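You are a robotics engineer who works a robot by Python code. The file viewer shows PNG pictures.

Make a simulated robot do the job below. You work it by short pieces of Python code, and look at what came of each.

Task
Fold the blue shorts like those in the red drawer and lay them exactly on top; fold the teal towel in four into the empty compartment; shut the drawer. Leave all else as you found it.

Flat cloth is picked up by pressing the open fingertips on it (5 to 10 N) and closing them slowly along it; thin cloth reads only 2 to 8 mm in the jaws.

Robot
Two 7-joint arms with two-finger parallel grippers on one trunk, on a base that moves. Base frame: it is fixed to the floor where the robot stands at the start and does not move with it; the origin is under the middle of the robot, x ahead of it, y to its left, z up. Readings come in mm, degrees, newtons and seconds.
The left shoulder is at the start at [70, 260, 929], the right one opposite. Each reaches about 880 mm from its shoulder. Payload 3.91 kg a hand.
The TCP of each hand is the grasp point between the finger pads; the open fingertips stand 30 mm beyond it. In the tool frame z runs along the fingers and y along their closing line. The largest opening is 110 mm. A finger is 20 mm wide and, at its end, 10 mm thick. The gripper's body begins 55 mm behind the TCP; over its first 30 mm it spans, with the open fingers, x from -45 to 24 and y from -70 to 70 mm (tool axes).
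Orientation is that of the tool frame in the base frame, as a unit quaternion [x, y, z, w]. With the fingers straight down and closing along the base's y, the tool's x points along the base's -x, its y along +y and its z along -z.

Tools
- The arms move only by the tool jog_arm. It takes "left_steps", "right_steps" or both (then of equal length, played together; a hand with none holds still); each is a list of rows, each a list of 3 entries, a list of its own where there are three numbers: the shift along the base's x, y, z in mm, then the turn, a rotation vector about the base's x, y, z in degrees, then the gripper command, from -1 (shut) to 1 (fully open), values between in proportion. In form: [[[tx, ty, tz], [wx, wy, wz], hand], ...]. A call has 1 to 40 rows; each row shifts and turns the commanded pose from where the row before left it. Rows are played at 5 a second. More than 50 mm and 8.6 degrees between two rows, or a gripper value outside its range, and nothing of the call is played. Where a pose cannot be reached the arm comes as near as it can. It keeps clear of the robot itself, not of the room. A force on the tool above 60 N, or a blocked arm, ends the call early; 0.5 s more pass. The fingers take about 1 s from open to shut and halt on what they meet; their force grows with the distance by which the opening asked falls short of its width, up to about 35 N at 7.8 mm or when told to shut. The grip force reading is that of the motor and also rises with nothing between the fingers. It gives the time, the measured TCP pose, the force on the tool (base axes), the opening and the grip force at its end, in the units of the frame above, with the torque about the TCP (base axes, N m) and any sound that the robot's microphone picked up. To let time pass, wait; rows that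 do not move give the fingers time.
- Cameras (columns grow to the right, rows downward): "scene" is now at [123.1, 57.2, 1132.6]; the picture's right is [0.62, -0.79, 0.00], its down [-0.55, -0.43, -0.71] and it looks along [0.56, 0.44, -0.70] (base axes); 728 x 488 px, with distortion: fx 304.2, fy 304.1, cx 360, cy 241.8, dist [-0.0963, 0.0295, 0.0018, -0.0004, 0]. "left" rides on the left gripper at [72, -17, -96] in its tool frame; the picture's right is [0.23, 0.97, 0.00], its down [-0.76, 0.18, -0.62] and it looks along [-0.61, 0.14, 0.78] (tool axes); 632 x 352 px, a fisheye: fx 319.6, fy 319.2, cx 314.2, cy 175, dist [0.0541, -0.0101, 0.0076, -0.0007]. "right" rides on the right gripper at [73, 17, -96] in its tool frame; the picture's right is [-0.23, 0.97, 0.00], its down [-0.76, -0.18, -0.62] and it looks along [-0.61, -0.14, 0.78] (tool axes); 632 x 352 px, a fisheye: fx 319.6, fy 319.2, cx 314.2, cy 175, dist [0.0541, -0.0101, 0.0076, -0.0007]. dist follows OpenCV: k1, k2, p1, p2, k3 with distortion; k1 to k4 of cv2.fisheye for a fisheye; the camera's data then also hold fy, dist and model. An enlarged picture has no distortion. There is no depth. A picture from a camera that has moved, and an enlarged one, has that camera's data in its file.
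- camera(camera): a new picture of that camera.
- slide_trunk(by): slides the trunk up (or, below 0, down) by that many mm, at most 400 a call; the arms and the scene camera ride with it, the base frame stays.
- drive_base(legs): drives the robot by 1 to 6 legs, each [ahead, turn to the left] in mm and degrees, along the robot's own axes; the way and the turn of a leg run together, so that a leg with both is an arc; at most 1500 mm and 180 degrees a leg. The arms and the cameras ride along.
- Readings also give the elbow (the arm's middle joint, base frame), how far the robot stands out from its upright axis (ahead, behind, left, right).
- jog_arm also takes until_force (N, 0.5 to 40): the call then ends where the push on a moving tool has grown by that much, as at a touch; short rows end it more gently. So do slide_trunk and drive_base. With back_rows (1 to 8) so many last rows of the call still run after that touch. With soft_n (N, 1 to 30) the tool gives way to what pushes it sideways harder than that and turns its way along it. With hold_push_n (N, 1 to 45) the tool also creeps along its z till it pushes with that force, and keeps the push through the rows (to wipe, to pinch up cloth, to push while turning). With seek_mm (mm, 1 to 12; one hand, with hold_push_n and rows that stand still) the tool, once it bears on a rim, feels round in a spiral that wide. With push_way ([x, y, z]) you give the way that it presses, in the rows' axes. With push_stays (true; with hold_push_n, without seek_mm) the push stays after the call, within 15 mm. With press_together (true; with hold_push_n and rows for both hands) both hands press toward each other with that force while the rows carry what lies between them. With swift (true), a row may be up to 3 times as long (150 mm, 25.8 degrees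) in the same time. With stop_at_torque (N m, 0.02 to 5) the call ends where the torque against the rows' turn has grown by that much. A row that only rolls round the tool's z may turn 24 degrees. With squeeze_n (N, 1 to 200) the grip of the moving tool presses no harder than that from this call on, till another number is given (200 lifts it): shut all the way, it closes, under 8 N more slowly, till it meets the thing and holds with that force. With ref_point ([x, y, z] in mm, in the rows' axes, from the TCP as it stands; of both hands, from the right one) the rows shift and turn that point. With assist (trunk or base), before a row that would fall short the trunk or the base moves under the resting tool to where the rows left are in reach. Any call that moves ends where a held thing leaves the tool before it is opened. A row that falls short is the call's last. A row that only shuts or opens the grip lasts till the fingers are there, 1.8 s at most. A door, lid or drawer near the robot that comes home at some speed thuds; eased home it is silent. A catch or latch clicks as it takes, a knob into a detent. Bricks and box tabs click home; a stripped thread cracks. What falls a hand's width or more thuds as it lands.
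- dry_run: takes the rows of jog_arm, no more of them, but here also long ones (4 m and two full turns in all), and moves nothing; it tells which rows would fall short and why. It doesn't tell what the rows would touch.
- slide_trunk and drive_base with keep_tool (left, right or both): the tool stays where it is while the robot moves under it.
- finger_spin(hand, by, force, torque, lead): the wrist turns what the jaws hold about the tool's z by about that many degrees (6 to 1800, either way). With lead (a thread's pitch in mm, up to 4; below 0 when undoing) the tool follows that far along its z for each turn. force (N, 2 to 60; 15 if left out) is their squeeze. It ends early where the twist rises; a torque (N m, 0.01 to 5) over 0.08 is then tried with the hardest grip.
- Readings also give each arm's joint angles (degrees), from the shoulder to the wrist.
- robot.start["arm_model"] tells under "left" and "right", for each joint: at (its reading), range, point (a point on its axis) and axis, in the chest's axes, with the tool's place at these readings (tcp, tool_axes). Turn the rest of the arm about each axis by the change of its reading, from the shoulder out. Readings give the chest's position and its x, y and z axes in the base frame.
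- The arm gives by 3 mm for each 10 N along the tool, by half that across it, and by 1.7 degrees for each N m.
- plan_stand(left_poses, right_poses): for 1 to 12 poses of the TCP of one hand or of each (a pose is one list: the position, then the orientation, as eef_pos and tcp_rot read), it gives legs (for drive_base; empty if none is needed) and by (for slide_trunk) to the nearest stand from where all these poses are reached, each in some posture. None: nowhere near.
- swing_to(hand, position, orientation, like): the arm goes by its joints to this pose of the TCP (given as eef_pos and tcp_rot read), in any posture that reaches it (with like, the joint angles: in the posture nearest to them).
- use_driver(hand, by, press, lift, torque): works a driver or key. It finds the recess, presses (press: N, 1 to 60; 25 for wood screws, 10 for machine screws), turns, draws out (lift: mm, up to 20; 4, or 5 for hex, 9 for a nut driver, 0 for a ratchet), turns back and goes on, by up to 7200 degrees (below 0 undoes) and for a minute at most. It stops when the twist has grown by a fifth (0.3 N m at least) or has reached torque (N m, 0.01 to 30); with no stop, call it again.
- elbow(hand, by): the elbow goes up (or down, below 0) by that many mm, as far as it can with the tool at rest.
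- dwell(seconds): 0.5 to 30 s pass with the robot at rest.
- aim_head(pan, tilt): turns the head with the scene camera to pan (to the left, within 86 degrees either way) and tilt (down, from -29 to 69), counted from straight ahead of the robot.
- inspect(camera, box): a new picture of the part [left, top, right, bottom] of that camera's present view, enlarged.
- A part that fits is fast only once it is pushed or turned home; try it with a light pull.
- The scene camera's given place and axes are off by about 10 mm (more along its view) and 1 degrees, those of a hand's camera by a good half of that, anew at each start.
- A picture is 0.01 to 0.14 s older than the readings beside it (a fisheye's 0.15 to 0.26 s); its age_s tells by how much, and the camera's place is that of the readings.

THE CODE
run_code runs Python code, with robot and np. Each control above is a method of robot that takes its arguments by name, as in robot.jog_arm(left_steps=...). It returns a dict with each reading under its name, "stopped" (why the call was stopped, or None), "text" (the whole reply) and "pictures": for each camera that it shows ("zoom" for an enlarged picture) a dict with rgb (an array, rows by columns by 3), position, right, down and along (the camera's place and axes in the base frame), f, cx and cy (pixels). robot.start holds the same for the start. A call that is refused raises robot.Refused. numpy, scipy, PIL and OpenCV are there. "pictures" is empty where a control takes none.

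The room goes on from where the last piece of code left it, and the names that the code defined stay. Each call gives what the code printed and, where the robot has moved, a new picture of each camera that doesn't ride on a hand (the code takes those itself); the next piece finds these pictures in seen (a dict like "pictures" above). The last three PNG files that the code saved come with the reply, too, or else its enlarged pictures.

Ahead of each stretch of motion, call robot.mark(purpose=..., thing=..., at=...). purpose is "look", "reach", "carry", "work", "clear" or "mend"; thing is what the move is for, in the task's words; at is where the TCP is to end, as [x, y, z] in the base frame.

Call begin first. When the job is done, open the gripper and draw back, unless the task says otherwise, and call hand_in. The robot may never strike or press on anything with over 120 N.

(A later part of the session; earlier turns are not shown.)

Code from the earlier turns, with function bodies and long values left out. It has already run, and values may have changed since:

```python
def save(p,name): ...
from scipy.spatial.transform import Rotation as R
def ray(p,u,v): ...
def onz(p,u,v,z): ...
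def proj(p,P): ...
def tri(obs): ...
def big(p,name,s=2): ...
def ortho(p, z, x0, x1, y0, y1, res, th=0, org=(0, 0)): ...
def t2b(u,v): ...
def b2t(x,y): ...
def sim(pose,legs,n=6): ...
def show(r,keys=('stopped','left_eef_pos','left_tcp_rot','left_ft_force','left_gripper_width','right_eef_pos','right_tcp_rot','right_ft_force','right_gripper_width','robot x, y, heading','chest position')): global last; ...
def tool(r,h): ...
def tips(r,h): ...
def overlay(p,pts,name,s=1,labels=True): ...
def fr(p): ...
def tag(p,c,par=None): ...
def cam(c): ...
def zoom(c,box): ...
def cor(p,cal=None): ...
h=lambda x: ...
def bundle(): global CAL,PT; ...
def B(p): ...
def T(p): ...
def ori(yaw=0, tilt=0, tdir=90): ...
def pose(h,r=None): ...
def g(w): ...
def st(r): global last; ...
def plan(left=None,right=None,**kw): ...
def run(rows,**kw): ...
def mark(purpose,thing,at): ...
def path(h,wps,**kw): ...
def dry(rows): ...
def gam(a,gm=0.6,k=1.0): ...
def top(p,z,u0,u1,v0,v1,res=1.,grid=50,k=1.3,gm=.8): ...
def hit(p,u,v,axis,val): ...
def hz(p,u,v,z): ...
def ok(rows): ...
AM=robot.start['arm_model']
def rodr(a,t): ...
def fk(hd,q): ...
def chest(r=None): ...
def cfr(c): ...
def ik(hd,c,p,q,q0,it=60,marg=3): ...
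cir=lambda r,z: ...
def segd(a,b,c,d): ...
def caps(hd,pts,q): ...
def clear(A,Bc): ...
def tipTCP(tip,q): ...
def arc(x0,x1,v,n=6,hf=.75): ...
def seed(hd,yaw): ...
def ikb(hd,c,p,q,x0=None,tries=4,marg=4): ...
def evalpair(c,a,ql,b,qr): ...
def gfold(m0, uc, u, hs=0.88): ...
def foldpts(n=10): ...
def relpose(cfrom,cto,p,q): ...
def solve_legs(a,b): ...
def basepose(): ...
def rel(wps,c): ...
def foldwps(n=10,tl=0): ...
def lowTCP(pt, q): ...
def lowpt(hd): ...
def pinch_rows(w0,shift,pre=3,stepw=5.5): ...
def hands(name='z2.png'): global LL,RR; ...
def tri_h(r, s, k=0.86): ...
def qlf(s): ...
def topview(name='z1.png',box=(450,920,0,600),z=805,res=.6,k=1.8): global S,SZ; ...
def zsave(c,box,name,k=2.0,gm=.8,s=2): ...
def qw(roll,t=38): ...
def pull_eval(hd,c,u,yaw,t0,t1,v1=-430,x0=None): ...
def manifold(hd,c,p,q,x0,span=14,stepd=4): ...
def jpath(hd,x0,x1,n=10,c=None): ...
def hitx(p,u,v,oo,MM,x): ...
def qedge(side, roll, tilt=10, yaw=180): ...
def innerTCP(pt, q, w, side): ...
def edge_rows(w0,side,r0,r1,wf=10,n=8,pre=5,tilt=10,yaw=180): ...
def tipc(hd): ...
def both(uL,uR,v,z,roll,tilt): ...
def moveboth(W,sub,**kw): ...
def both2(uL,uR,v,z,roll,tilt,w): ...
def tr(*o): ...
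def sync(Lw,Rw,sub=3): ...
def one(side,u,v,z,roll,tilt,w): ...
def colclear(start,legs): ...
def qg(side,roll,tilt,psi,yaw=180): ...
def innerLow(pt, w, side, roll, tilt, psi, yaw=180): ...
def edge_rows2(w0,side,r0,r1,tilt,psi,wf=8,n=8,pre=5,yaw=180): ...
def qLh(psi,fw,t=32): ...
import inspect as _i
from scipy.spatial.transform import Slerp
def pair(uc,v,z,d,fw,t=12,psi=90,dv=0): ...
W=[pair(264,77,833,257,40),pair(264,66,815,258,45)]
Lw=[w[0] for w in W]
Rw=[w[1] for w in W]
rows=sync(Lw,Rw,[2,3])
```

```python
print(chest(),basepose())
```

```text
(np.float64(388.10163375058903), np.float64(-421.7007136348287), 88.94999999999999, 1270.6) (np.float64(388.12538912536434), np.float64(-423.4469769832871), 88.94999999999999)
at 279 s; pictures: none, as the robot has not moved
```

```python
lim=np.array(AM['left']['range'])
def marg(x): return round(float(np.min(np.minimum(x-lim[:,0],lim[:,1]-x))))
def ev(c,pl_,ql_,pr_,qr_,xl0=None,xr0=None):
    xl,e1,pl=ikb('left',c,pl_,ql_,xl0);xr,e2,pr=ikb('right',c,pr_,qr_,xr0)
    return round(e1),round(e2),round(clear(caps('left',pl,ql_),caps('right',pr,qr_))),np.round(xl).astype(int).tolist(),np.round(xr).astype(int).tolist()
for hd_ in (89,98):
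  for cz in (1100,1200):
    c=(388,-422,hd_,cz)
    for psF,tF,psN,tN in ((90,20,-35,10),(60,20,-35,10),(45,25,-35,15),(0,30,0,20)):
        a=innerLow([388,85,808],40,1,6,tN,psN);b=innerLow([392,283,808],44,1,6,tF,psF)
        print(hd_,cz,psF,tF,psN,tN,ev(c,*a,*b,np.array([85,10,-120,80,-45,10,-80.]),np.array([85,-5,-115,40,-50,10,-80.])))
```

```text
89 1100 90 20 -35 10 (0, 63, 13, [102, -3, -108, 97, -71, -2, -25], [115, 11, -143, 91, 40, 34, -37])
89 1100 60 20 -35 10 (0, 0, 18, [102, -3, -108, 97, -71, -2, -25], [91, -15, -141, 17, -39, 58, -84])
89 1100 45 25 -35 15 (0, 0, 61, [102, -1, -108, 103, -70, -8, -22], [93, -1, -109, 42, -52, 21, -82])
89 1100 0 30 0 20 (0, 0, -2, [102, -8, -108, 95, -80, -8, 13], [89, 2, -95, 63, -64, -21, -32])
89 1200 90 20 -35 10 (0, 108, 25, [91, -4, -113, 91, -67, -11, -30], [71, -19, -143, 6, -57, 89, -129])
89 1200 60 20 -35 10 (0, 18, 38, [91, -4, -113, 91, -67, -11, -30], [68, -19, -143, 6, -48, 69, -100])
89 1200 45 25 -35 15 (0, 0, 60, [90, -2, -113, 96, -65, -18, -28], [83, -6, -115, 30, -44, 23, -85])
89 1200 0 30 0 20 (0, 0, -2, [87, -9, -110, 87, -79, -21, 8], [80, 1, -99, 56, -53, -24, -39])
98 1100 90 20 -35 10 (0, 3, 38, [102, -13, -107, 86, -70, 1, -34], [92, -6, -143, 19, -44, 68, -115])
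98 1100 60 20 -35 10 (0, 0, 75, [102, -13, -107, 86, -70, 1, -34], [95, 8, -115, 45, -55, 29, -93])
98 1100 45 25 -35 15 (0, 0, 72, [102, -11, -107, 92, -68, -5, -31], [93, 17, -104, 63, -54, 9, -75])
98 1100 0 30 0 20 (0, 0, -2, [100, -18, -105, 84, -80, -8, 3], [89, 16, -95, 78, -68, -25, -23])
98 1200 90 20 -35 10 (0, 23, 57, [90, -15, -113, 80, -66, -7, -38], [76, -12, -143, 6, -44, 72, -120])
98 1200 60 20 -35 10 (0, 0, 76, [90, -15, -113, 80, -66, -7, -38], [85, 4, -119, 35, -47, 30, -95])
98 1200 45 25 -35 15 (0, 0, 73, [90, -12, -113, 85, -63, -14, -36], [84, 14, -108, 55, -45, 8, -80])
98 1200 0 30 0 20 (0, 0, -2, [86, -18, -109, 76, -76, -20, -3], [79, 15, -98, 71, -57, -30, -31])
at 279 s; pictures: none, as the robot has not moved
```

```python
def setg(w,wd): return (w[0],w[1],g(wd))
W=[pair(264,65,819,258,45),pair(264,56,832,260,42),pair(270,45,900,270,20)]
gs=[13,20,40]
Lw=[setg(w[0],x) for w,x in zip(W,gs)];Rw=[setg(w[1],x) for w,x in zip(W,gs)]
rows=sync(Lw,Rw,[1,2,4])
for k in rows: rows[k].insert(1,[[0,0,0],[0,0,0],g(13)]);rows[k].insert(1,[[0,0,0],[0,0,0],g(13)])
if ok(rows):
    mark('clear','teal towel',Lw[-1][0]);r=run(rows)
    hands();topview('z1.png',box=(40,520,-40,400),z=808,res=.45)
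```

```text
9 rows: left hand would fall short: row 1 (row 1: joint 3, 7 at its end (1 is at the shoulder); short by 3.0 mm and 1.0 degrees; another posture of the arm reaches the last pose; with assist the robot looks for a place from which the rows are in reach)
at 279 s; pictures: scene
```

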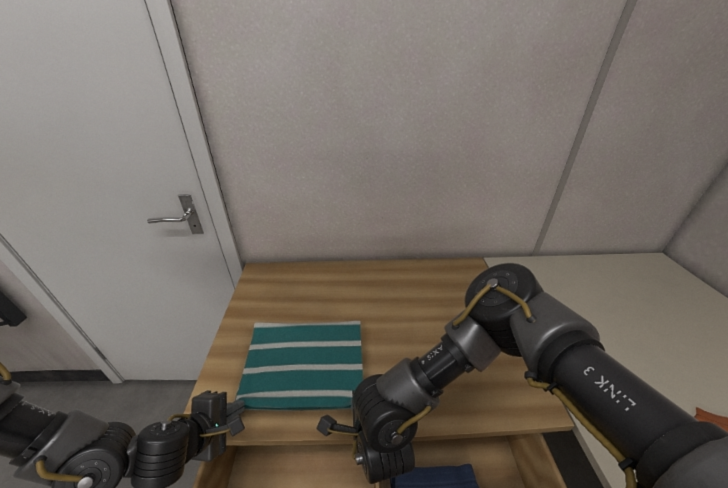

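```python
W=[pair(264,66,818,258,42),pair(264,58,832,260,37),pair(270,50,900,270,15)]
Lw=[setg(w[0],x) for w,x in zip(W,gs)];Rw=[setg(w[1],x) for w,x in zip(W,gs)]
rows=sync(Lw,Rw,[1,2,4])
for k in rows: rows[k].insert(1,[[0,0,0],[0,0,0],g(13)])
if ok(rows):
    mark('clear','teal towel',Lw[-1][0]);r=run(rows)
    hands();topview('z1.png',box=(40,520,-40,400),z=808,res=.45)
```

```text
8 rows: every row is in reach
t 281.9 stopped None base [ 388.1 -423.4] 88.9 chest z 1270.6
  left [129.3  41.6 929. ] z [0.2, 0.26, -0.94] y [-0.0, -0.96, -0.27] F [-0.1  0.  -1.4] w 39.8 gf 0.1 J [99, 48, -126, 124, -45, -22, -114]
  right [411.5  41.7 928.5] z [-0.21, 0.25, -0.95] y [0.0, 0.97, 0.25] F [0.1 0.2 0.3] w 39.6 gf 0.1 J [92, 8, -112, 111, -59, -22, -83]
   ["left joints allow a turn about the tool's z of: [60.0, -280.0]", "right joints allow a turn about the tool's z of: [260.0, -90.0]", 'stops so far: 1, the hardest at 76 N']
at 282 s; pictures: scene, z2.png, z1.png
```

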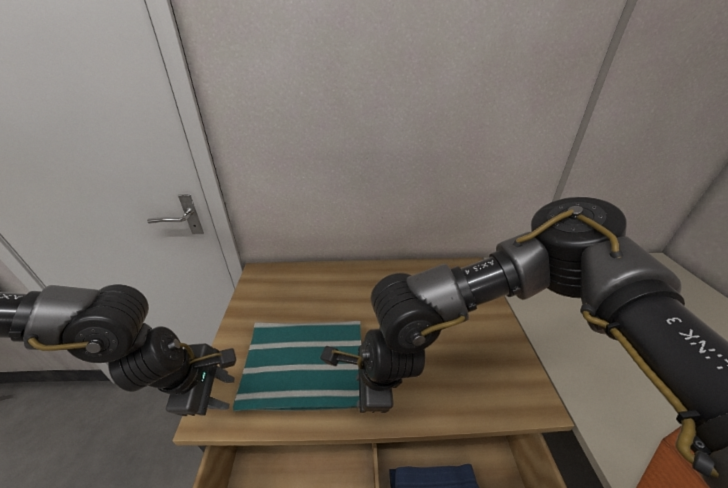

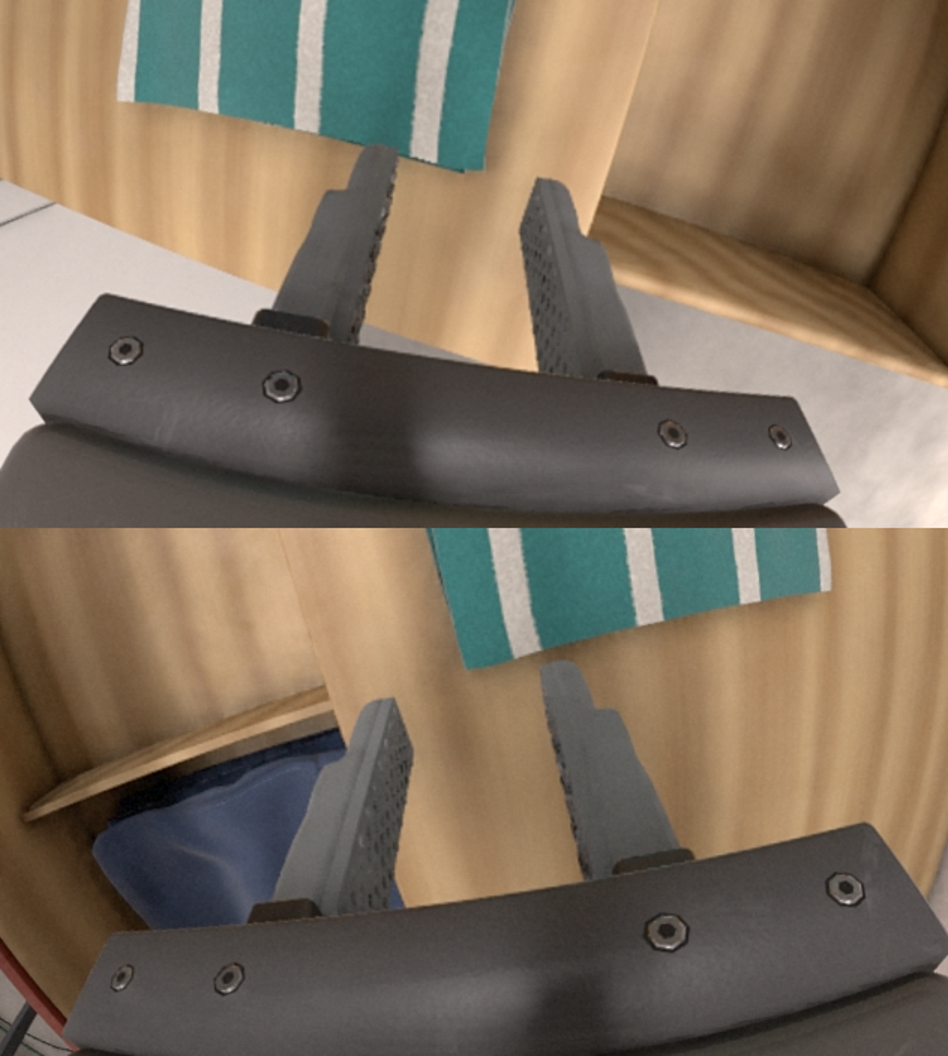

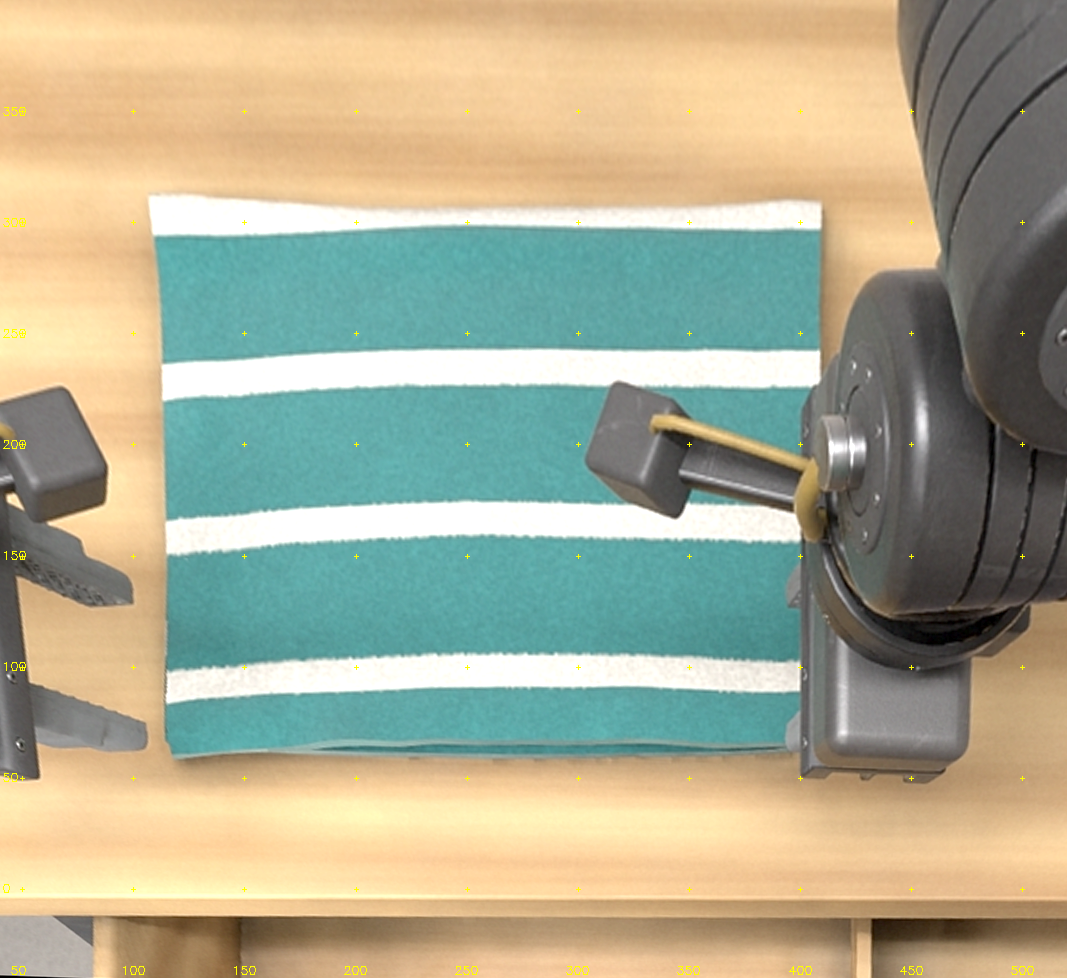

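```python
Zr=zsave('right',[270,30,380,130],'z1.png',k=2.0)
Za=zsave('scene',[325,385,375,420],'z0.png',k=1.8)
Zl=zsave('left',[250,50,360,150],'z2.png',k=2.0)
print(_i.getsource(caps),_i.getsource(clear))
```

```text
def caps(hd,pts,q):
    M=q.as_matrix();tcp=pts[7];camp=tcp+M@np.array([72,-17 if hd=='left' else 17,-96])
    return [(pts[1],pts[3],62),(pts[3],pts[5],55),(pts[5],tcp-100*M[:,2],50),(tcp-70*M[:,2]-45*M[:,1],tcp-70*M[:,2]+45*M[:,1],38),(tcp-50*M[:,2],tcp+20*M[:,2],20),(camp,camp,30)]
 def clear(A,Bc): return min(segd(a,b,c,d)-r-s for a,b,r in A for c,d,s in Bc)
at 282 s; pictures: z1.png, z0.png, z2.png
```

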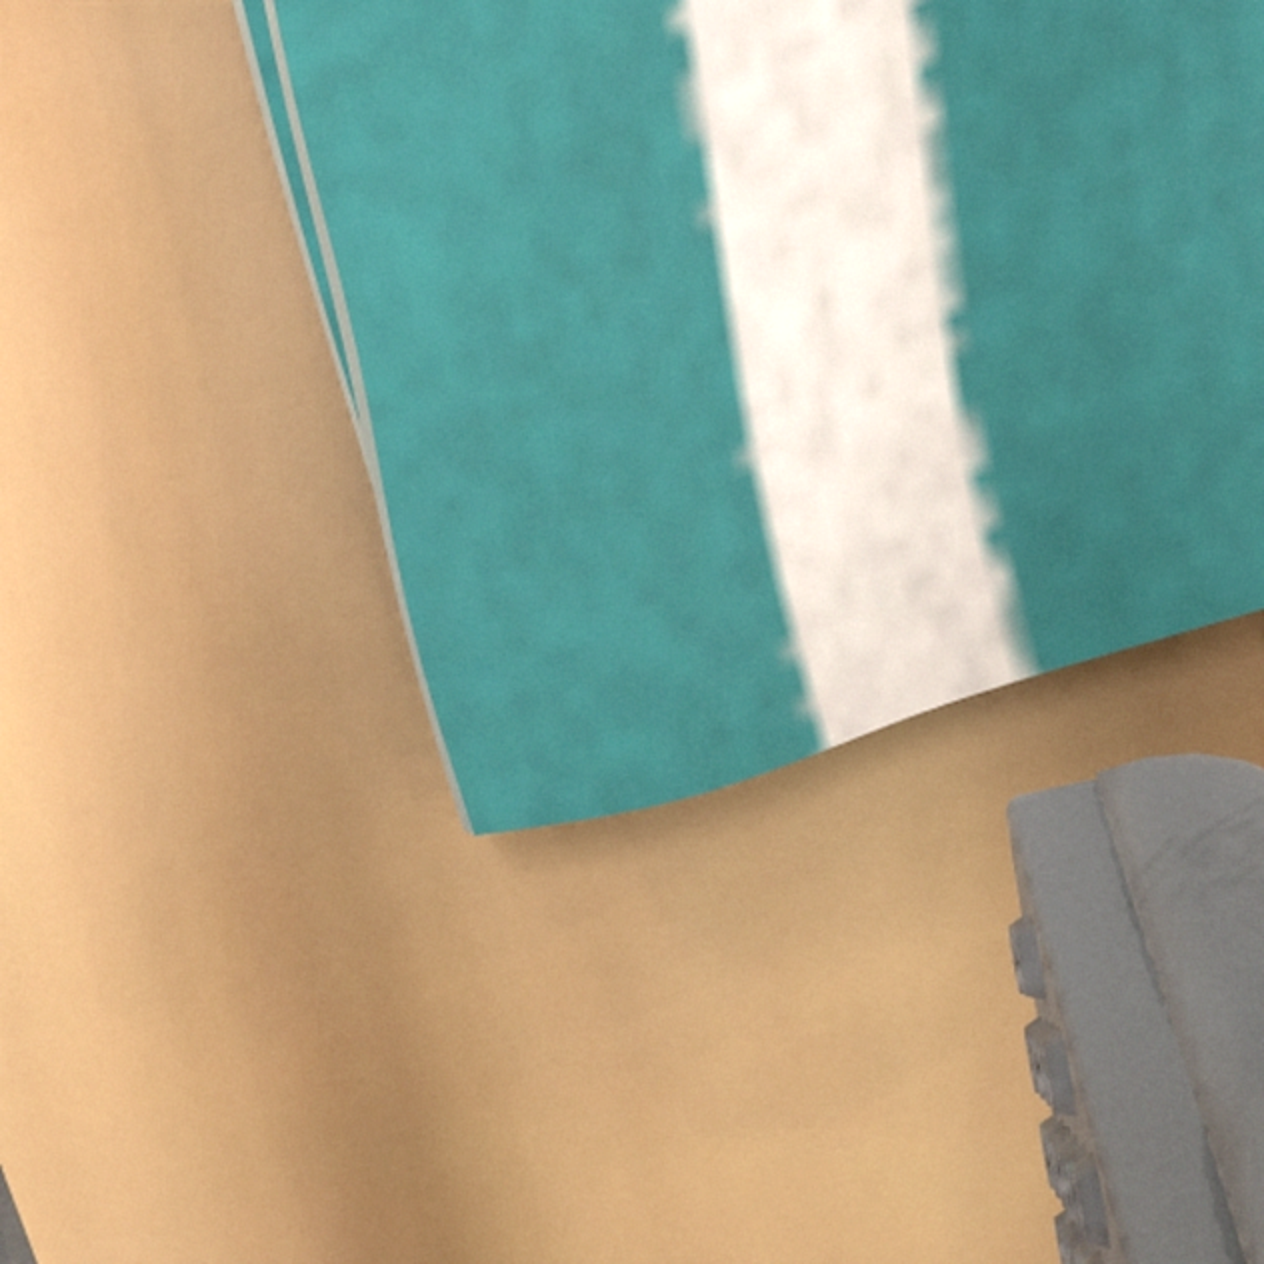

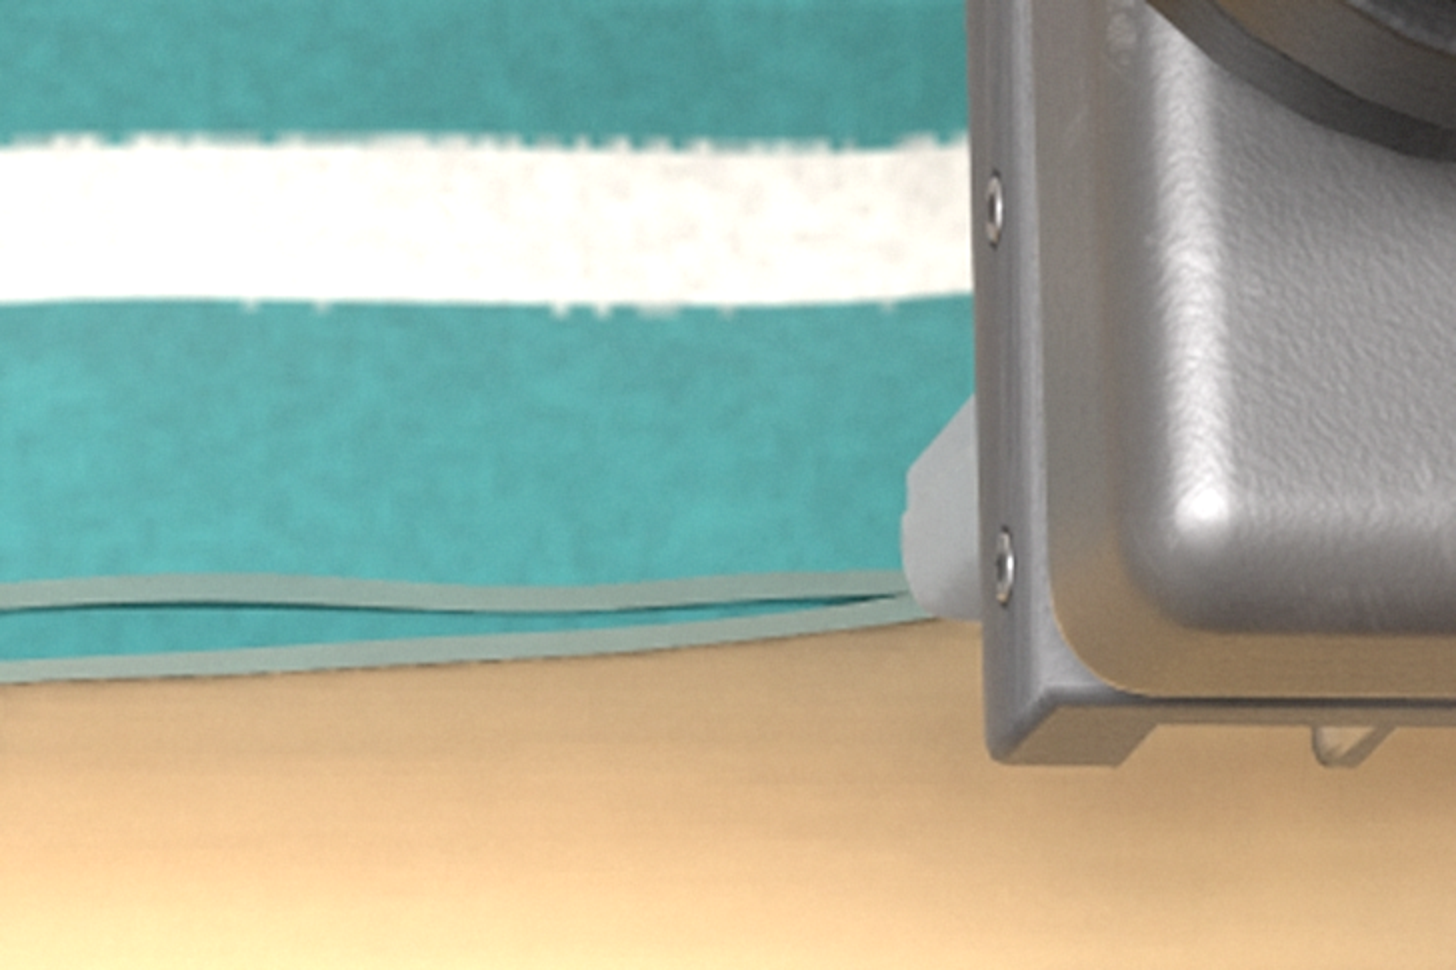

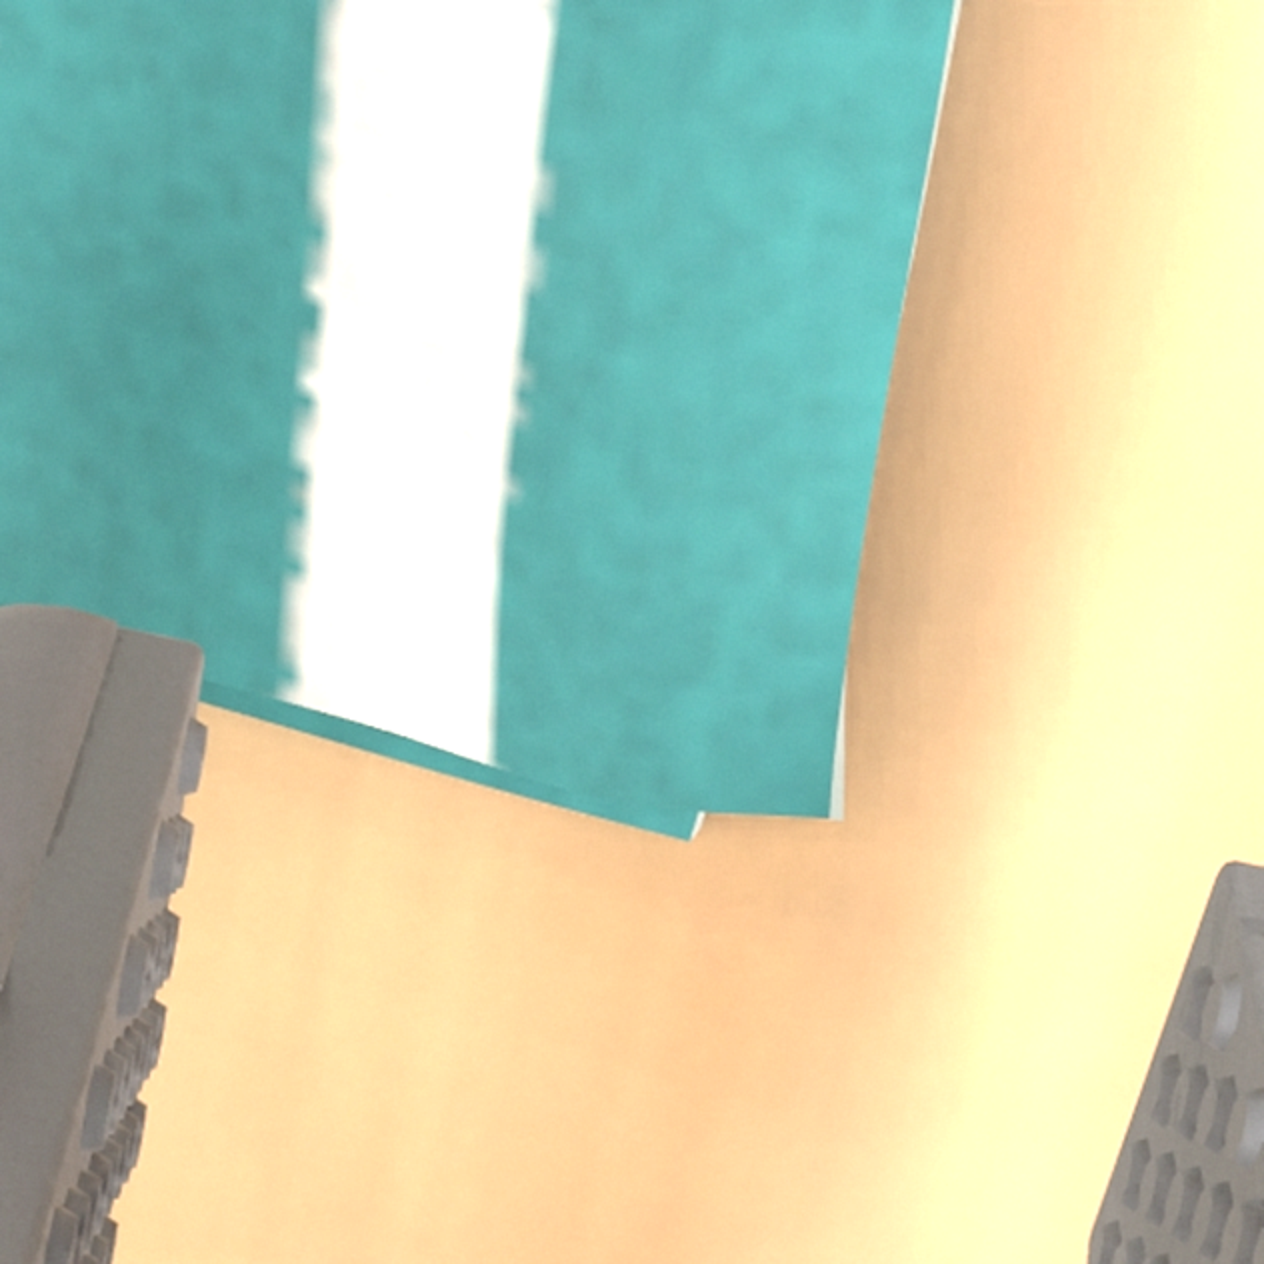

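```python
def diag(tip,psi,din,lat,z):
    eo=np.array([np.cos(np.radians(psi)),np.sin(np.radians(psi))]);et=np.array([-eo[1],eo[0]])
    return np.r_[np.array(tip,float)-din*eo-lat*et,z]
pN,qN=innerLow(diag((409,63),-45,26,10,935),40,1,5,10,-45)
pF,qF=innerLow(diag((410,307),42,30,7,935),46,1,5,22,42)
pl0,ql0=pose('left');pr0,qr0=pose('right')
def mid(q0,q1,s): return Slerp([0,1],R.concatenate([q0,q1]))(s)
Lw=[(pl0+(pN-pl0)*.35,mid(ql0,qN,.4),g(40)),(pN,qN,g(40))]
Rw=[(pr0+(pF-pr0)*.6+[10,0,0],mid(qr0,qF,.55),g(46)),(pF,qF,g(46))]
xl=np.array(last['left_joint angles']);xr=np.array(last['right_joint angles'])
for a,b in zip(Lw,Rw): print(ev(chest(),a[0],a[1],b[0],b[1],xl,xr))
rows=sync(Lw,Rw,[4,5])
if ok(rows):
    mark('reach','teal towel',pN);r=run(rows)
    hands();topview('z1.png',box=(40,520,-40,400),z=808,res=.45)
```

```text
(0, 0, 103, [100, 28, -122, 123, -54, -21, -74], [90, 9, -107, 77, -54, -2, -86])
(0, 0, 60, [100, -2, -114, 101, -63, -5, -33], [88, -6, -109, 32, -55, 19, -85])
9 rows: every row is in reach
t 284.3 stopped None base [ 388.1 -423.4] 88.9 chest z 1270.5
  left [402.6  61.6 964.2] z [0.06, 0.18, -0.98] y [0.71, -0.7, -0.09] F [-0.2  0.1 -1.1] w 39.8 gf 0.1 J [100, -1, -113, 101, -64, -6, -33]
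  right [413.3 297.3 964.4] z [-0.31, 0.22, -0.92] y [0.74, 0.67, -0.09] F [-0.5 -0.1  0.2] w 45.6 gf 0.1 J [88, -6, -108, 33, -55, 18, -86]
   ["left joints allow a turn about the tool's z of: [150.0, -210.0]", "right joints allow a turn about the tool's z of: [280.0, -120.0]", 'stops so far: 1, the hardest at 76 N']
at 284 s; pictures: scene, z2.png, z1.png
```

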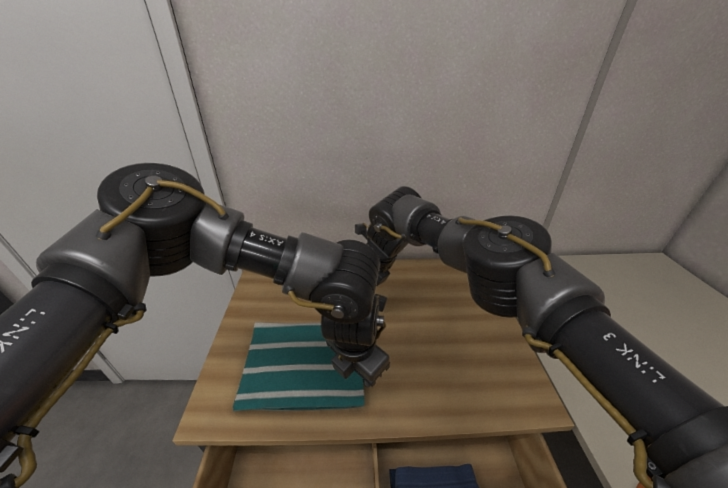

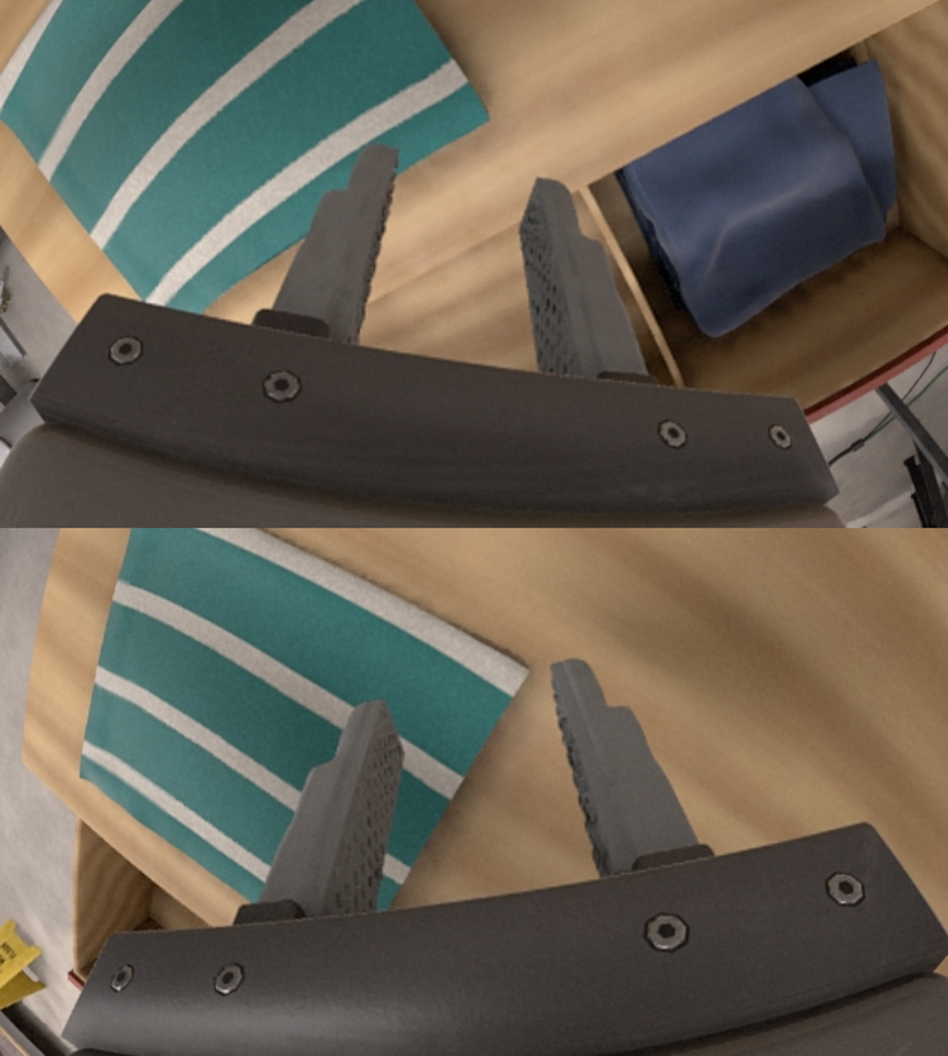

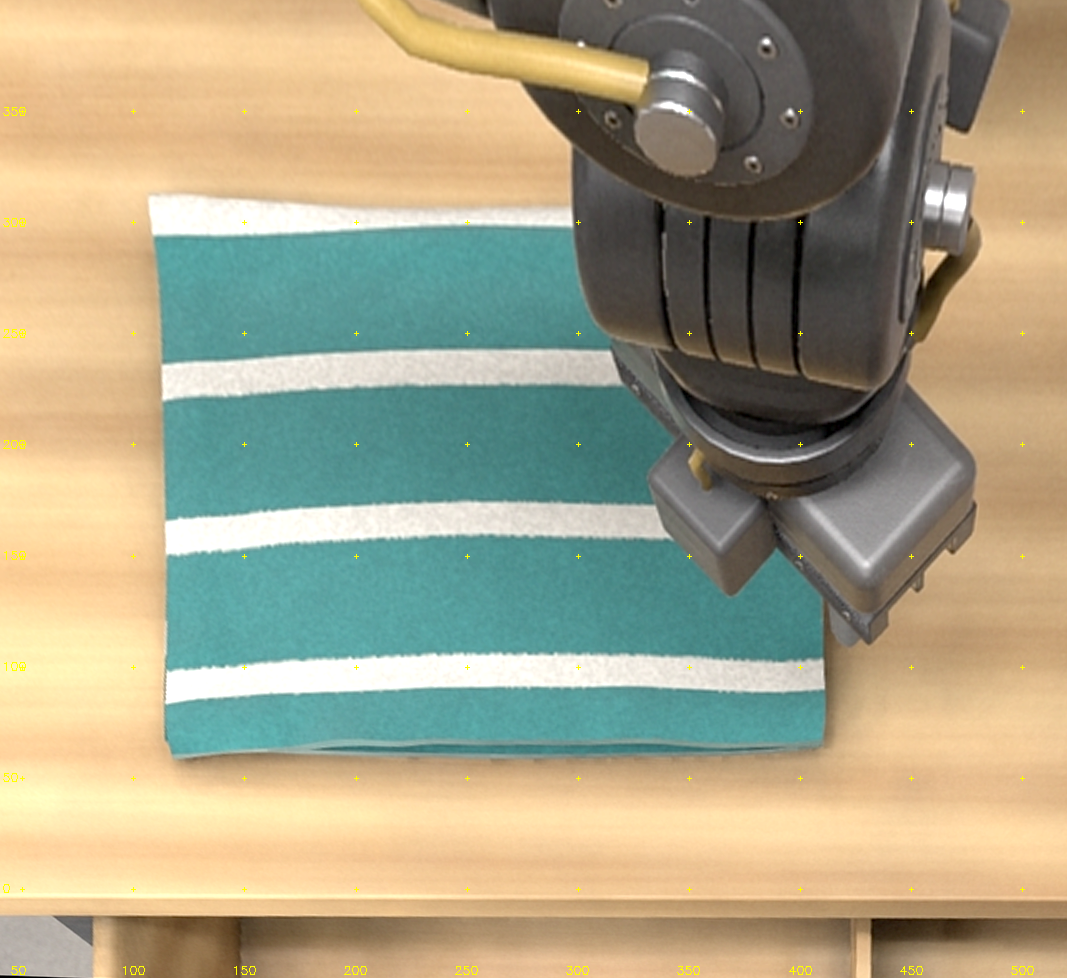

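```python
Zl=zsave('left',[270,25,370,125],'z0.png',k=2.0)
Zr=zsave('right',[290,40,390,140],'z1.png',k=2.0)
Za=zsave('scene',[345,390,375,415],'z2.png',k=1.8)
```

```text
at 284 s; pictures: z0.png, z1.png, z2.png
```

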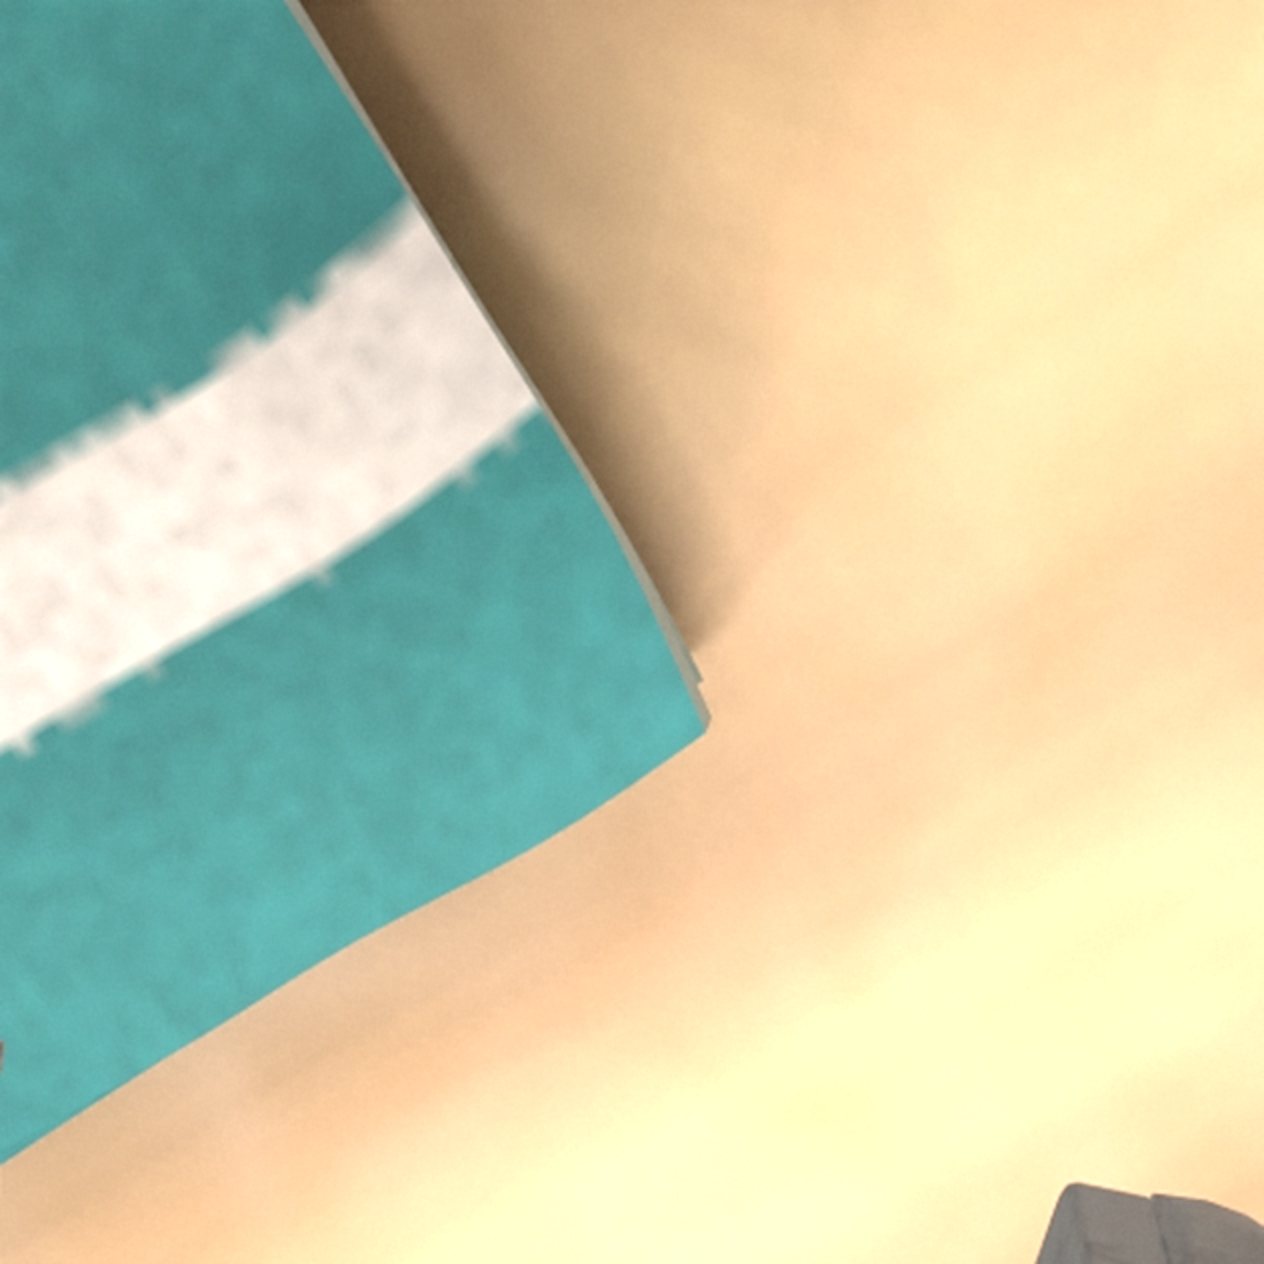

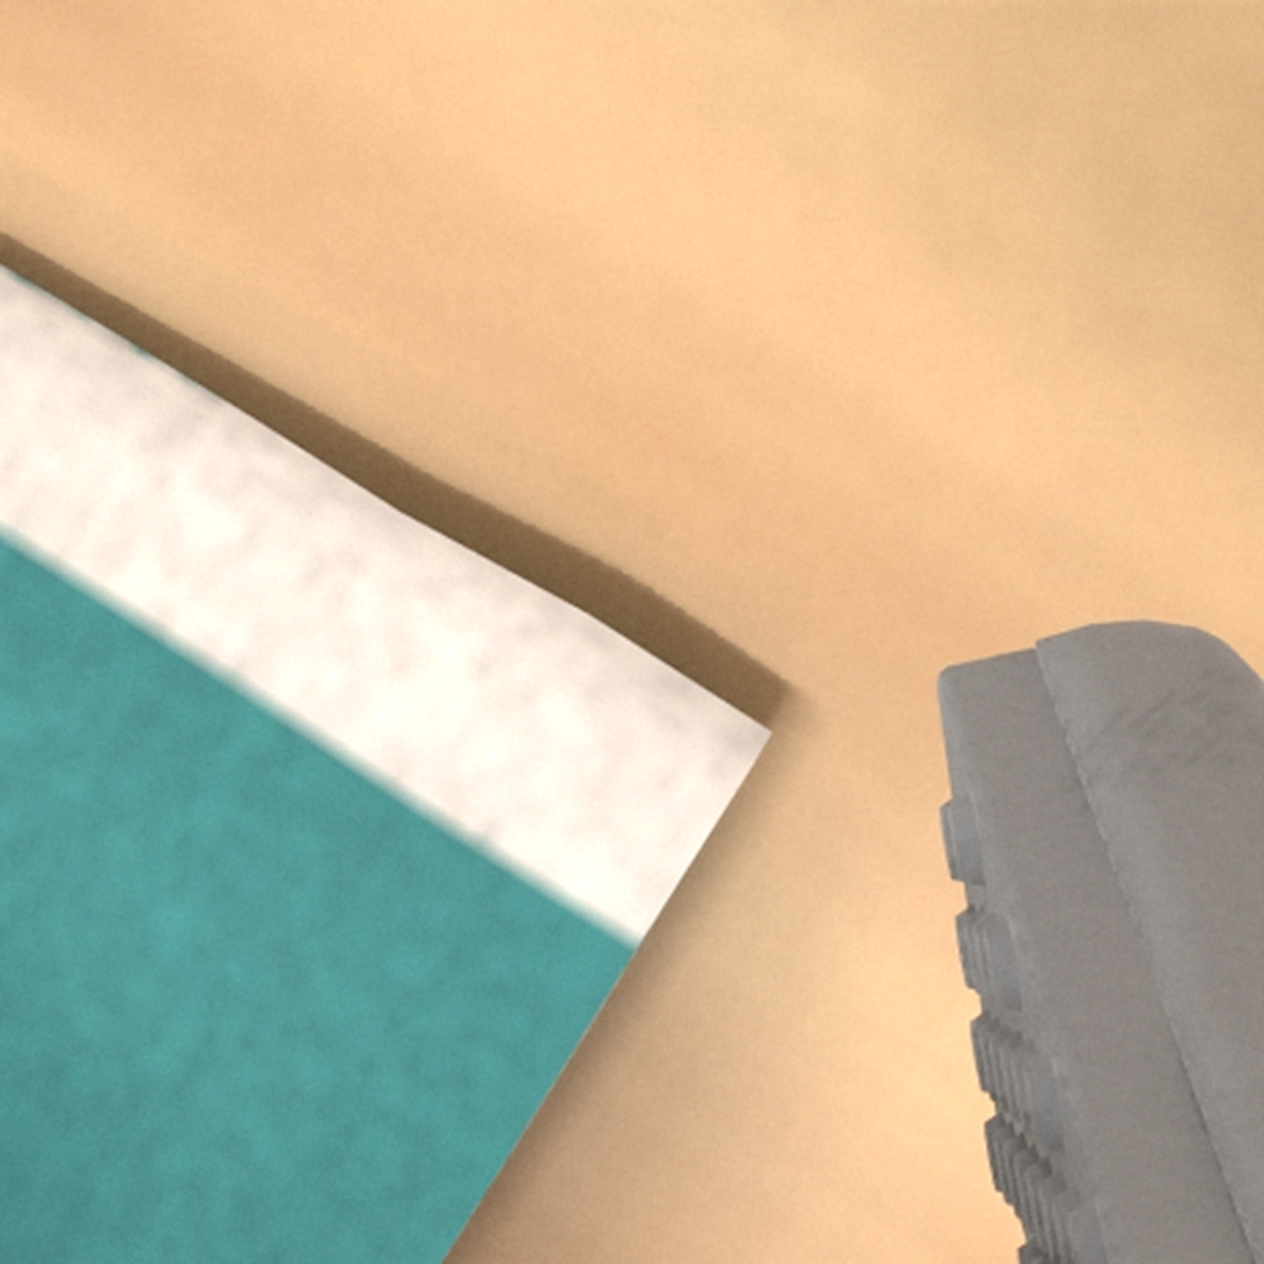

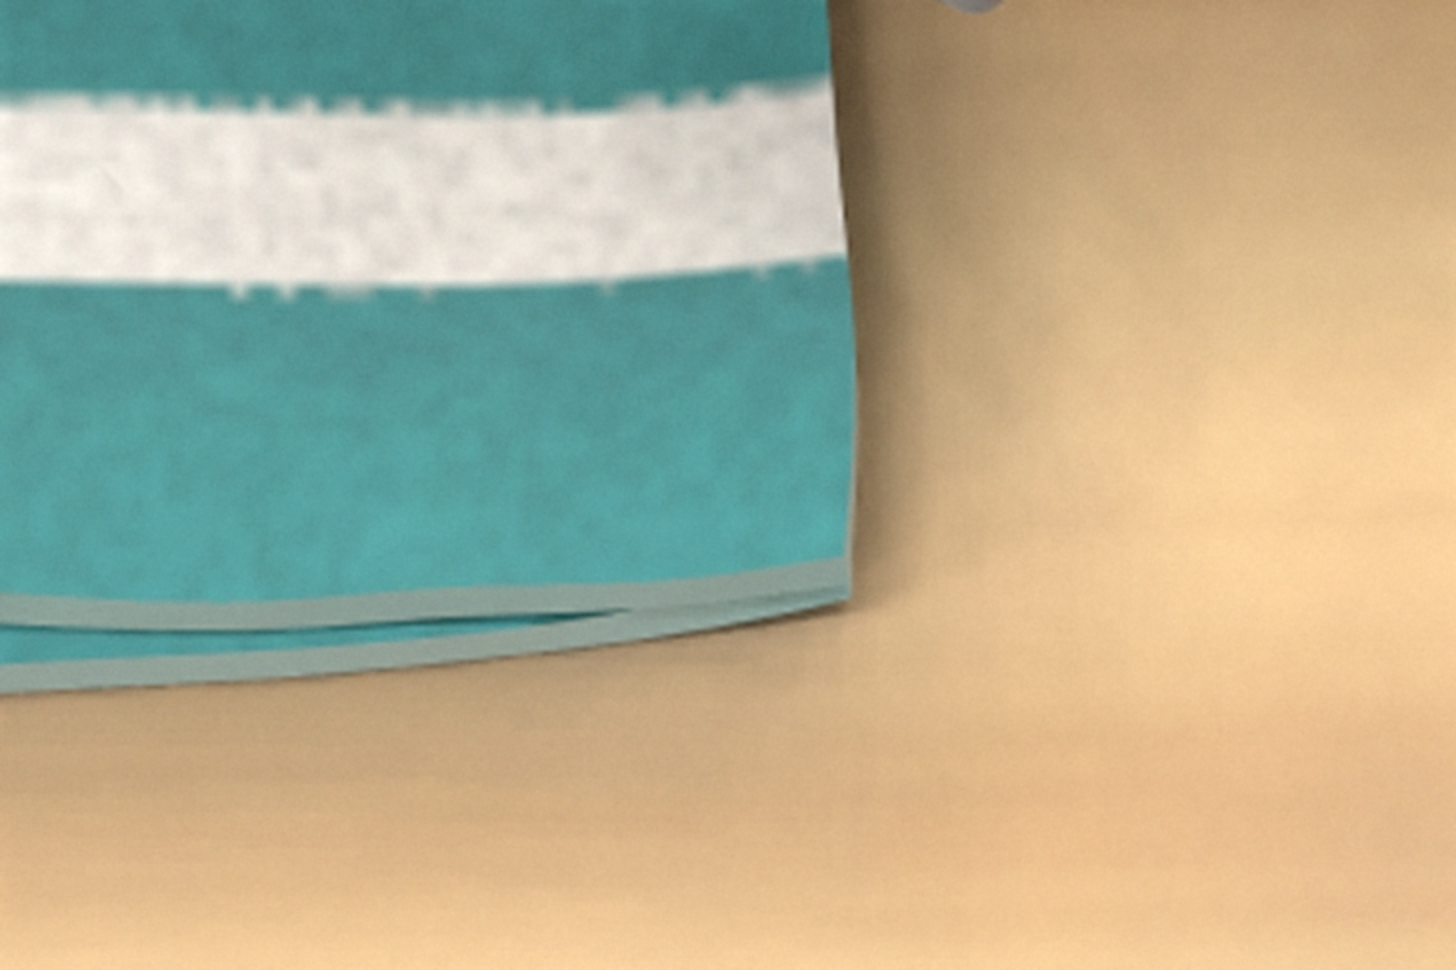

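```python
print(tr((Zl,706,732),(Za,847,558)), hz(Zl,h(706),h(732),811))
print(tr((Zl,540,407),(Za,845,256)))
for z in (808,812,816): print(hz(Zr,h(772),h(733),z),hz(Zr,h(637),h(947),z))
print(hz(Zr,h(795),h(690),800))
```

```text
(array([410.4,  63.1, 815.6]), array([0.4, 0.4])) [410.3  62.3 811. ]
(array([411.4,  86.5, 813.9]), array([0.6, 0.6]))
[411.1 311.1 808. ] [410.7 294.  808. ]
[411.2 311.4 812. ] [410.8 294.6 812. ]
[411.2 311.8 816. ] [410.8 295.3 816. ]
[410.9 313.7 800. ]
at 284 s; pictures: none, as the robot has not moved
```

```python
pN,qN=innerLow(diag((410.4,63),-45,27,10,811),40,1,5,10,-45)
pF,qF=innerLow(diag((411,311),42,31,7,814),46,1,5,22,42)
mark('reach','teal towel',pN)
r=robot.slide_trunk(by=-80);st(r)
rows=sync([(pN+[0,0,15],qN,g(40)),(pN,qN,g(40))],[(pF+[0,0,15],qF,g(46)),(pF,qF,g(46))],[1,2])
if ok(rows):
    r=run(rows)
    hands('z0.png')
    if not r['stopped']:
        r=run({'left_steps':edge_rows2(40,1,5,13,10,-45,pre=5),'right_steps':edge_rows2(46,1,5,12,22,42,pre=5)},hold_push_n=8,push_way=[0,0,-1])
        print(lowpt('left'),lowpt('right'))
        Zl=zsave('left',[230,50,400,220],'z1.png',k=2.0);Zr=zsave('right',[225,50,395,220],'z2.png',k=2.0)
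```

```text
t 285.9 stopped None base [ 388.1 -423.4] 88.9 chest z 1191.2
  left [403.   61.3 885.2] z [0.06, 0.19, -0.98] y [0.7, -0.7, -0.09] F [-0.3  0.  -0.9] w 39.8 gf 0.2 J [100, -1, -113, 101, -64, -6, -33]
  right [413.4 297.4 885.3] z [-0.31, 0.23, -0.92] y [0.74, 0.67, -0.09] F [-0.3  0.2  0.2] w 45.6 gf 0.1 J [88, -6, -108, 33, -55, 19, -85]
   ['stops so far: 1, the hardest at 76 N']
3 rows: every row is in reach
t 287.1 stopped None base [ 388.1 -423.4] 88.9 chest z 1191.3
  left [403.3  62.5 839.2] z [0.06, 0.19, -0.98] y [0.7, -0.7, -0.09] F [-0.  -0.1 -0.6] w 39.8 gf 0.1 J [94, -2, -116, 97, -62, -10, -36]
  right [413.3 301.5 842. ] z [-0.31, 0.22, -0.92] y [0.74, 0.67, -0.09] F [-0.3  0.1  0.3] w 45.6 gf 0.1 J [83, -10, -115, 22, -50, 25, -86]
   ["left joints allow a turn about the tool's z of: [150.0, -210.0]", "right joints allow a turn about the tool's z of: [260.0, -120.0]", 'stops so far: 1, the hardest at 76 N']
t 290.1 stopped None base [ 388.1 -423.4] 88.9 chest z 1191.3
  left [396.4  69.6 834.7] z [-0.03, 0.28, -0.96] y [0.69, -0.69, -0.22] F [-0.2 -0.9  8.1] w 5.6 gf 4.6 J [95, -6, -119, 96, -66, -14, -33]
  right [402.4 291.1 835.1] z [-0.39, 0.15, -0.91] y [0.73, 0.65, -0.21] F [0.5 1.4 6.6] w 6.2 gf 3.9 J [82, -13, -124, 17, -45, 38, -80]
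   ["left joints allow a turn about the tool's z of: [150.0, -210.0]", "right joints allow a turn about the tool's z of: [250.0, -120.0]", 'stops so far: 1, the hardest at 76 N']
[388.3  71.5 804.2] [396.3 288.1 804.2]
at 290 s; pictures: scene, z0.png, z1.png, z2.png
```

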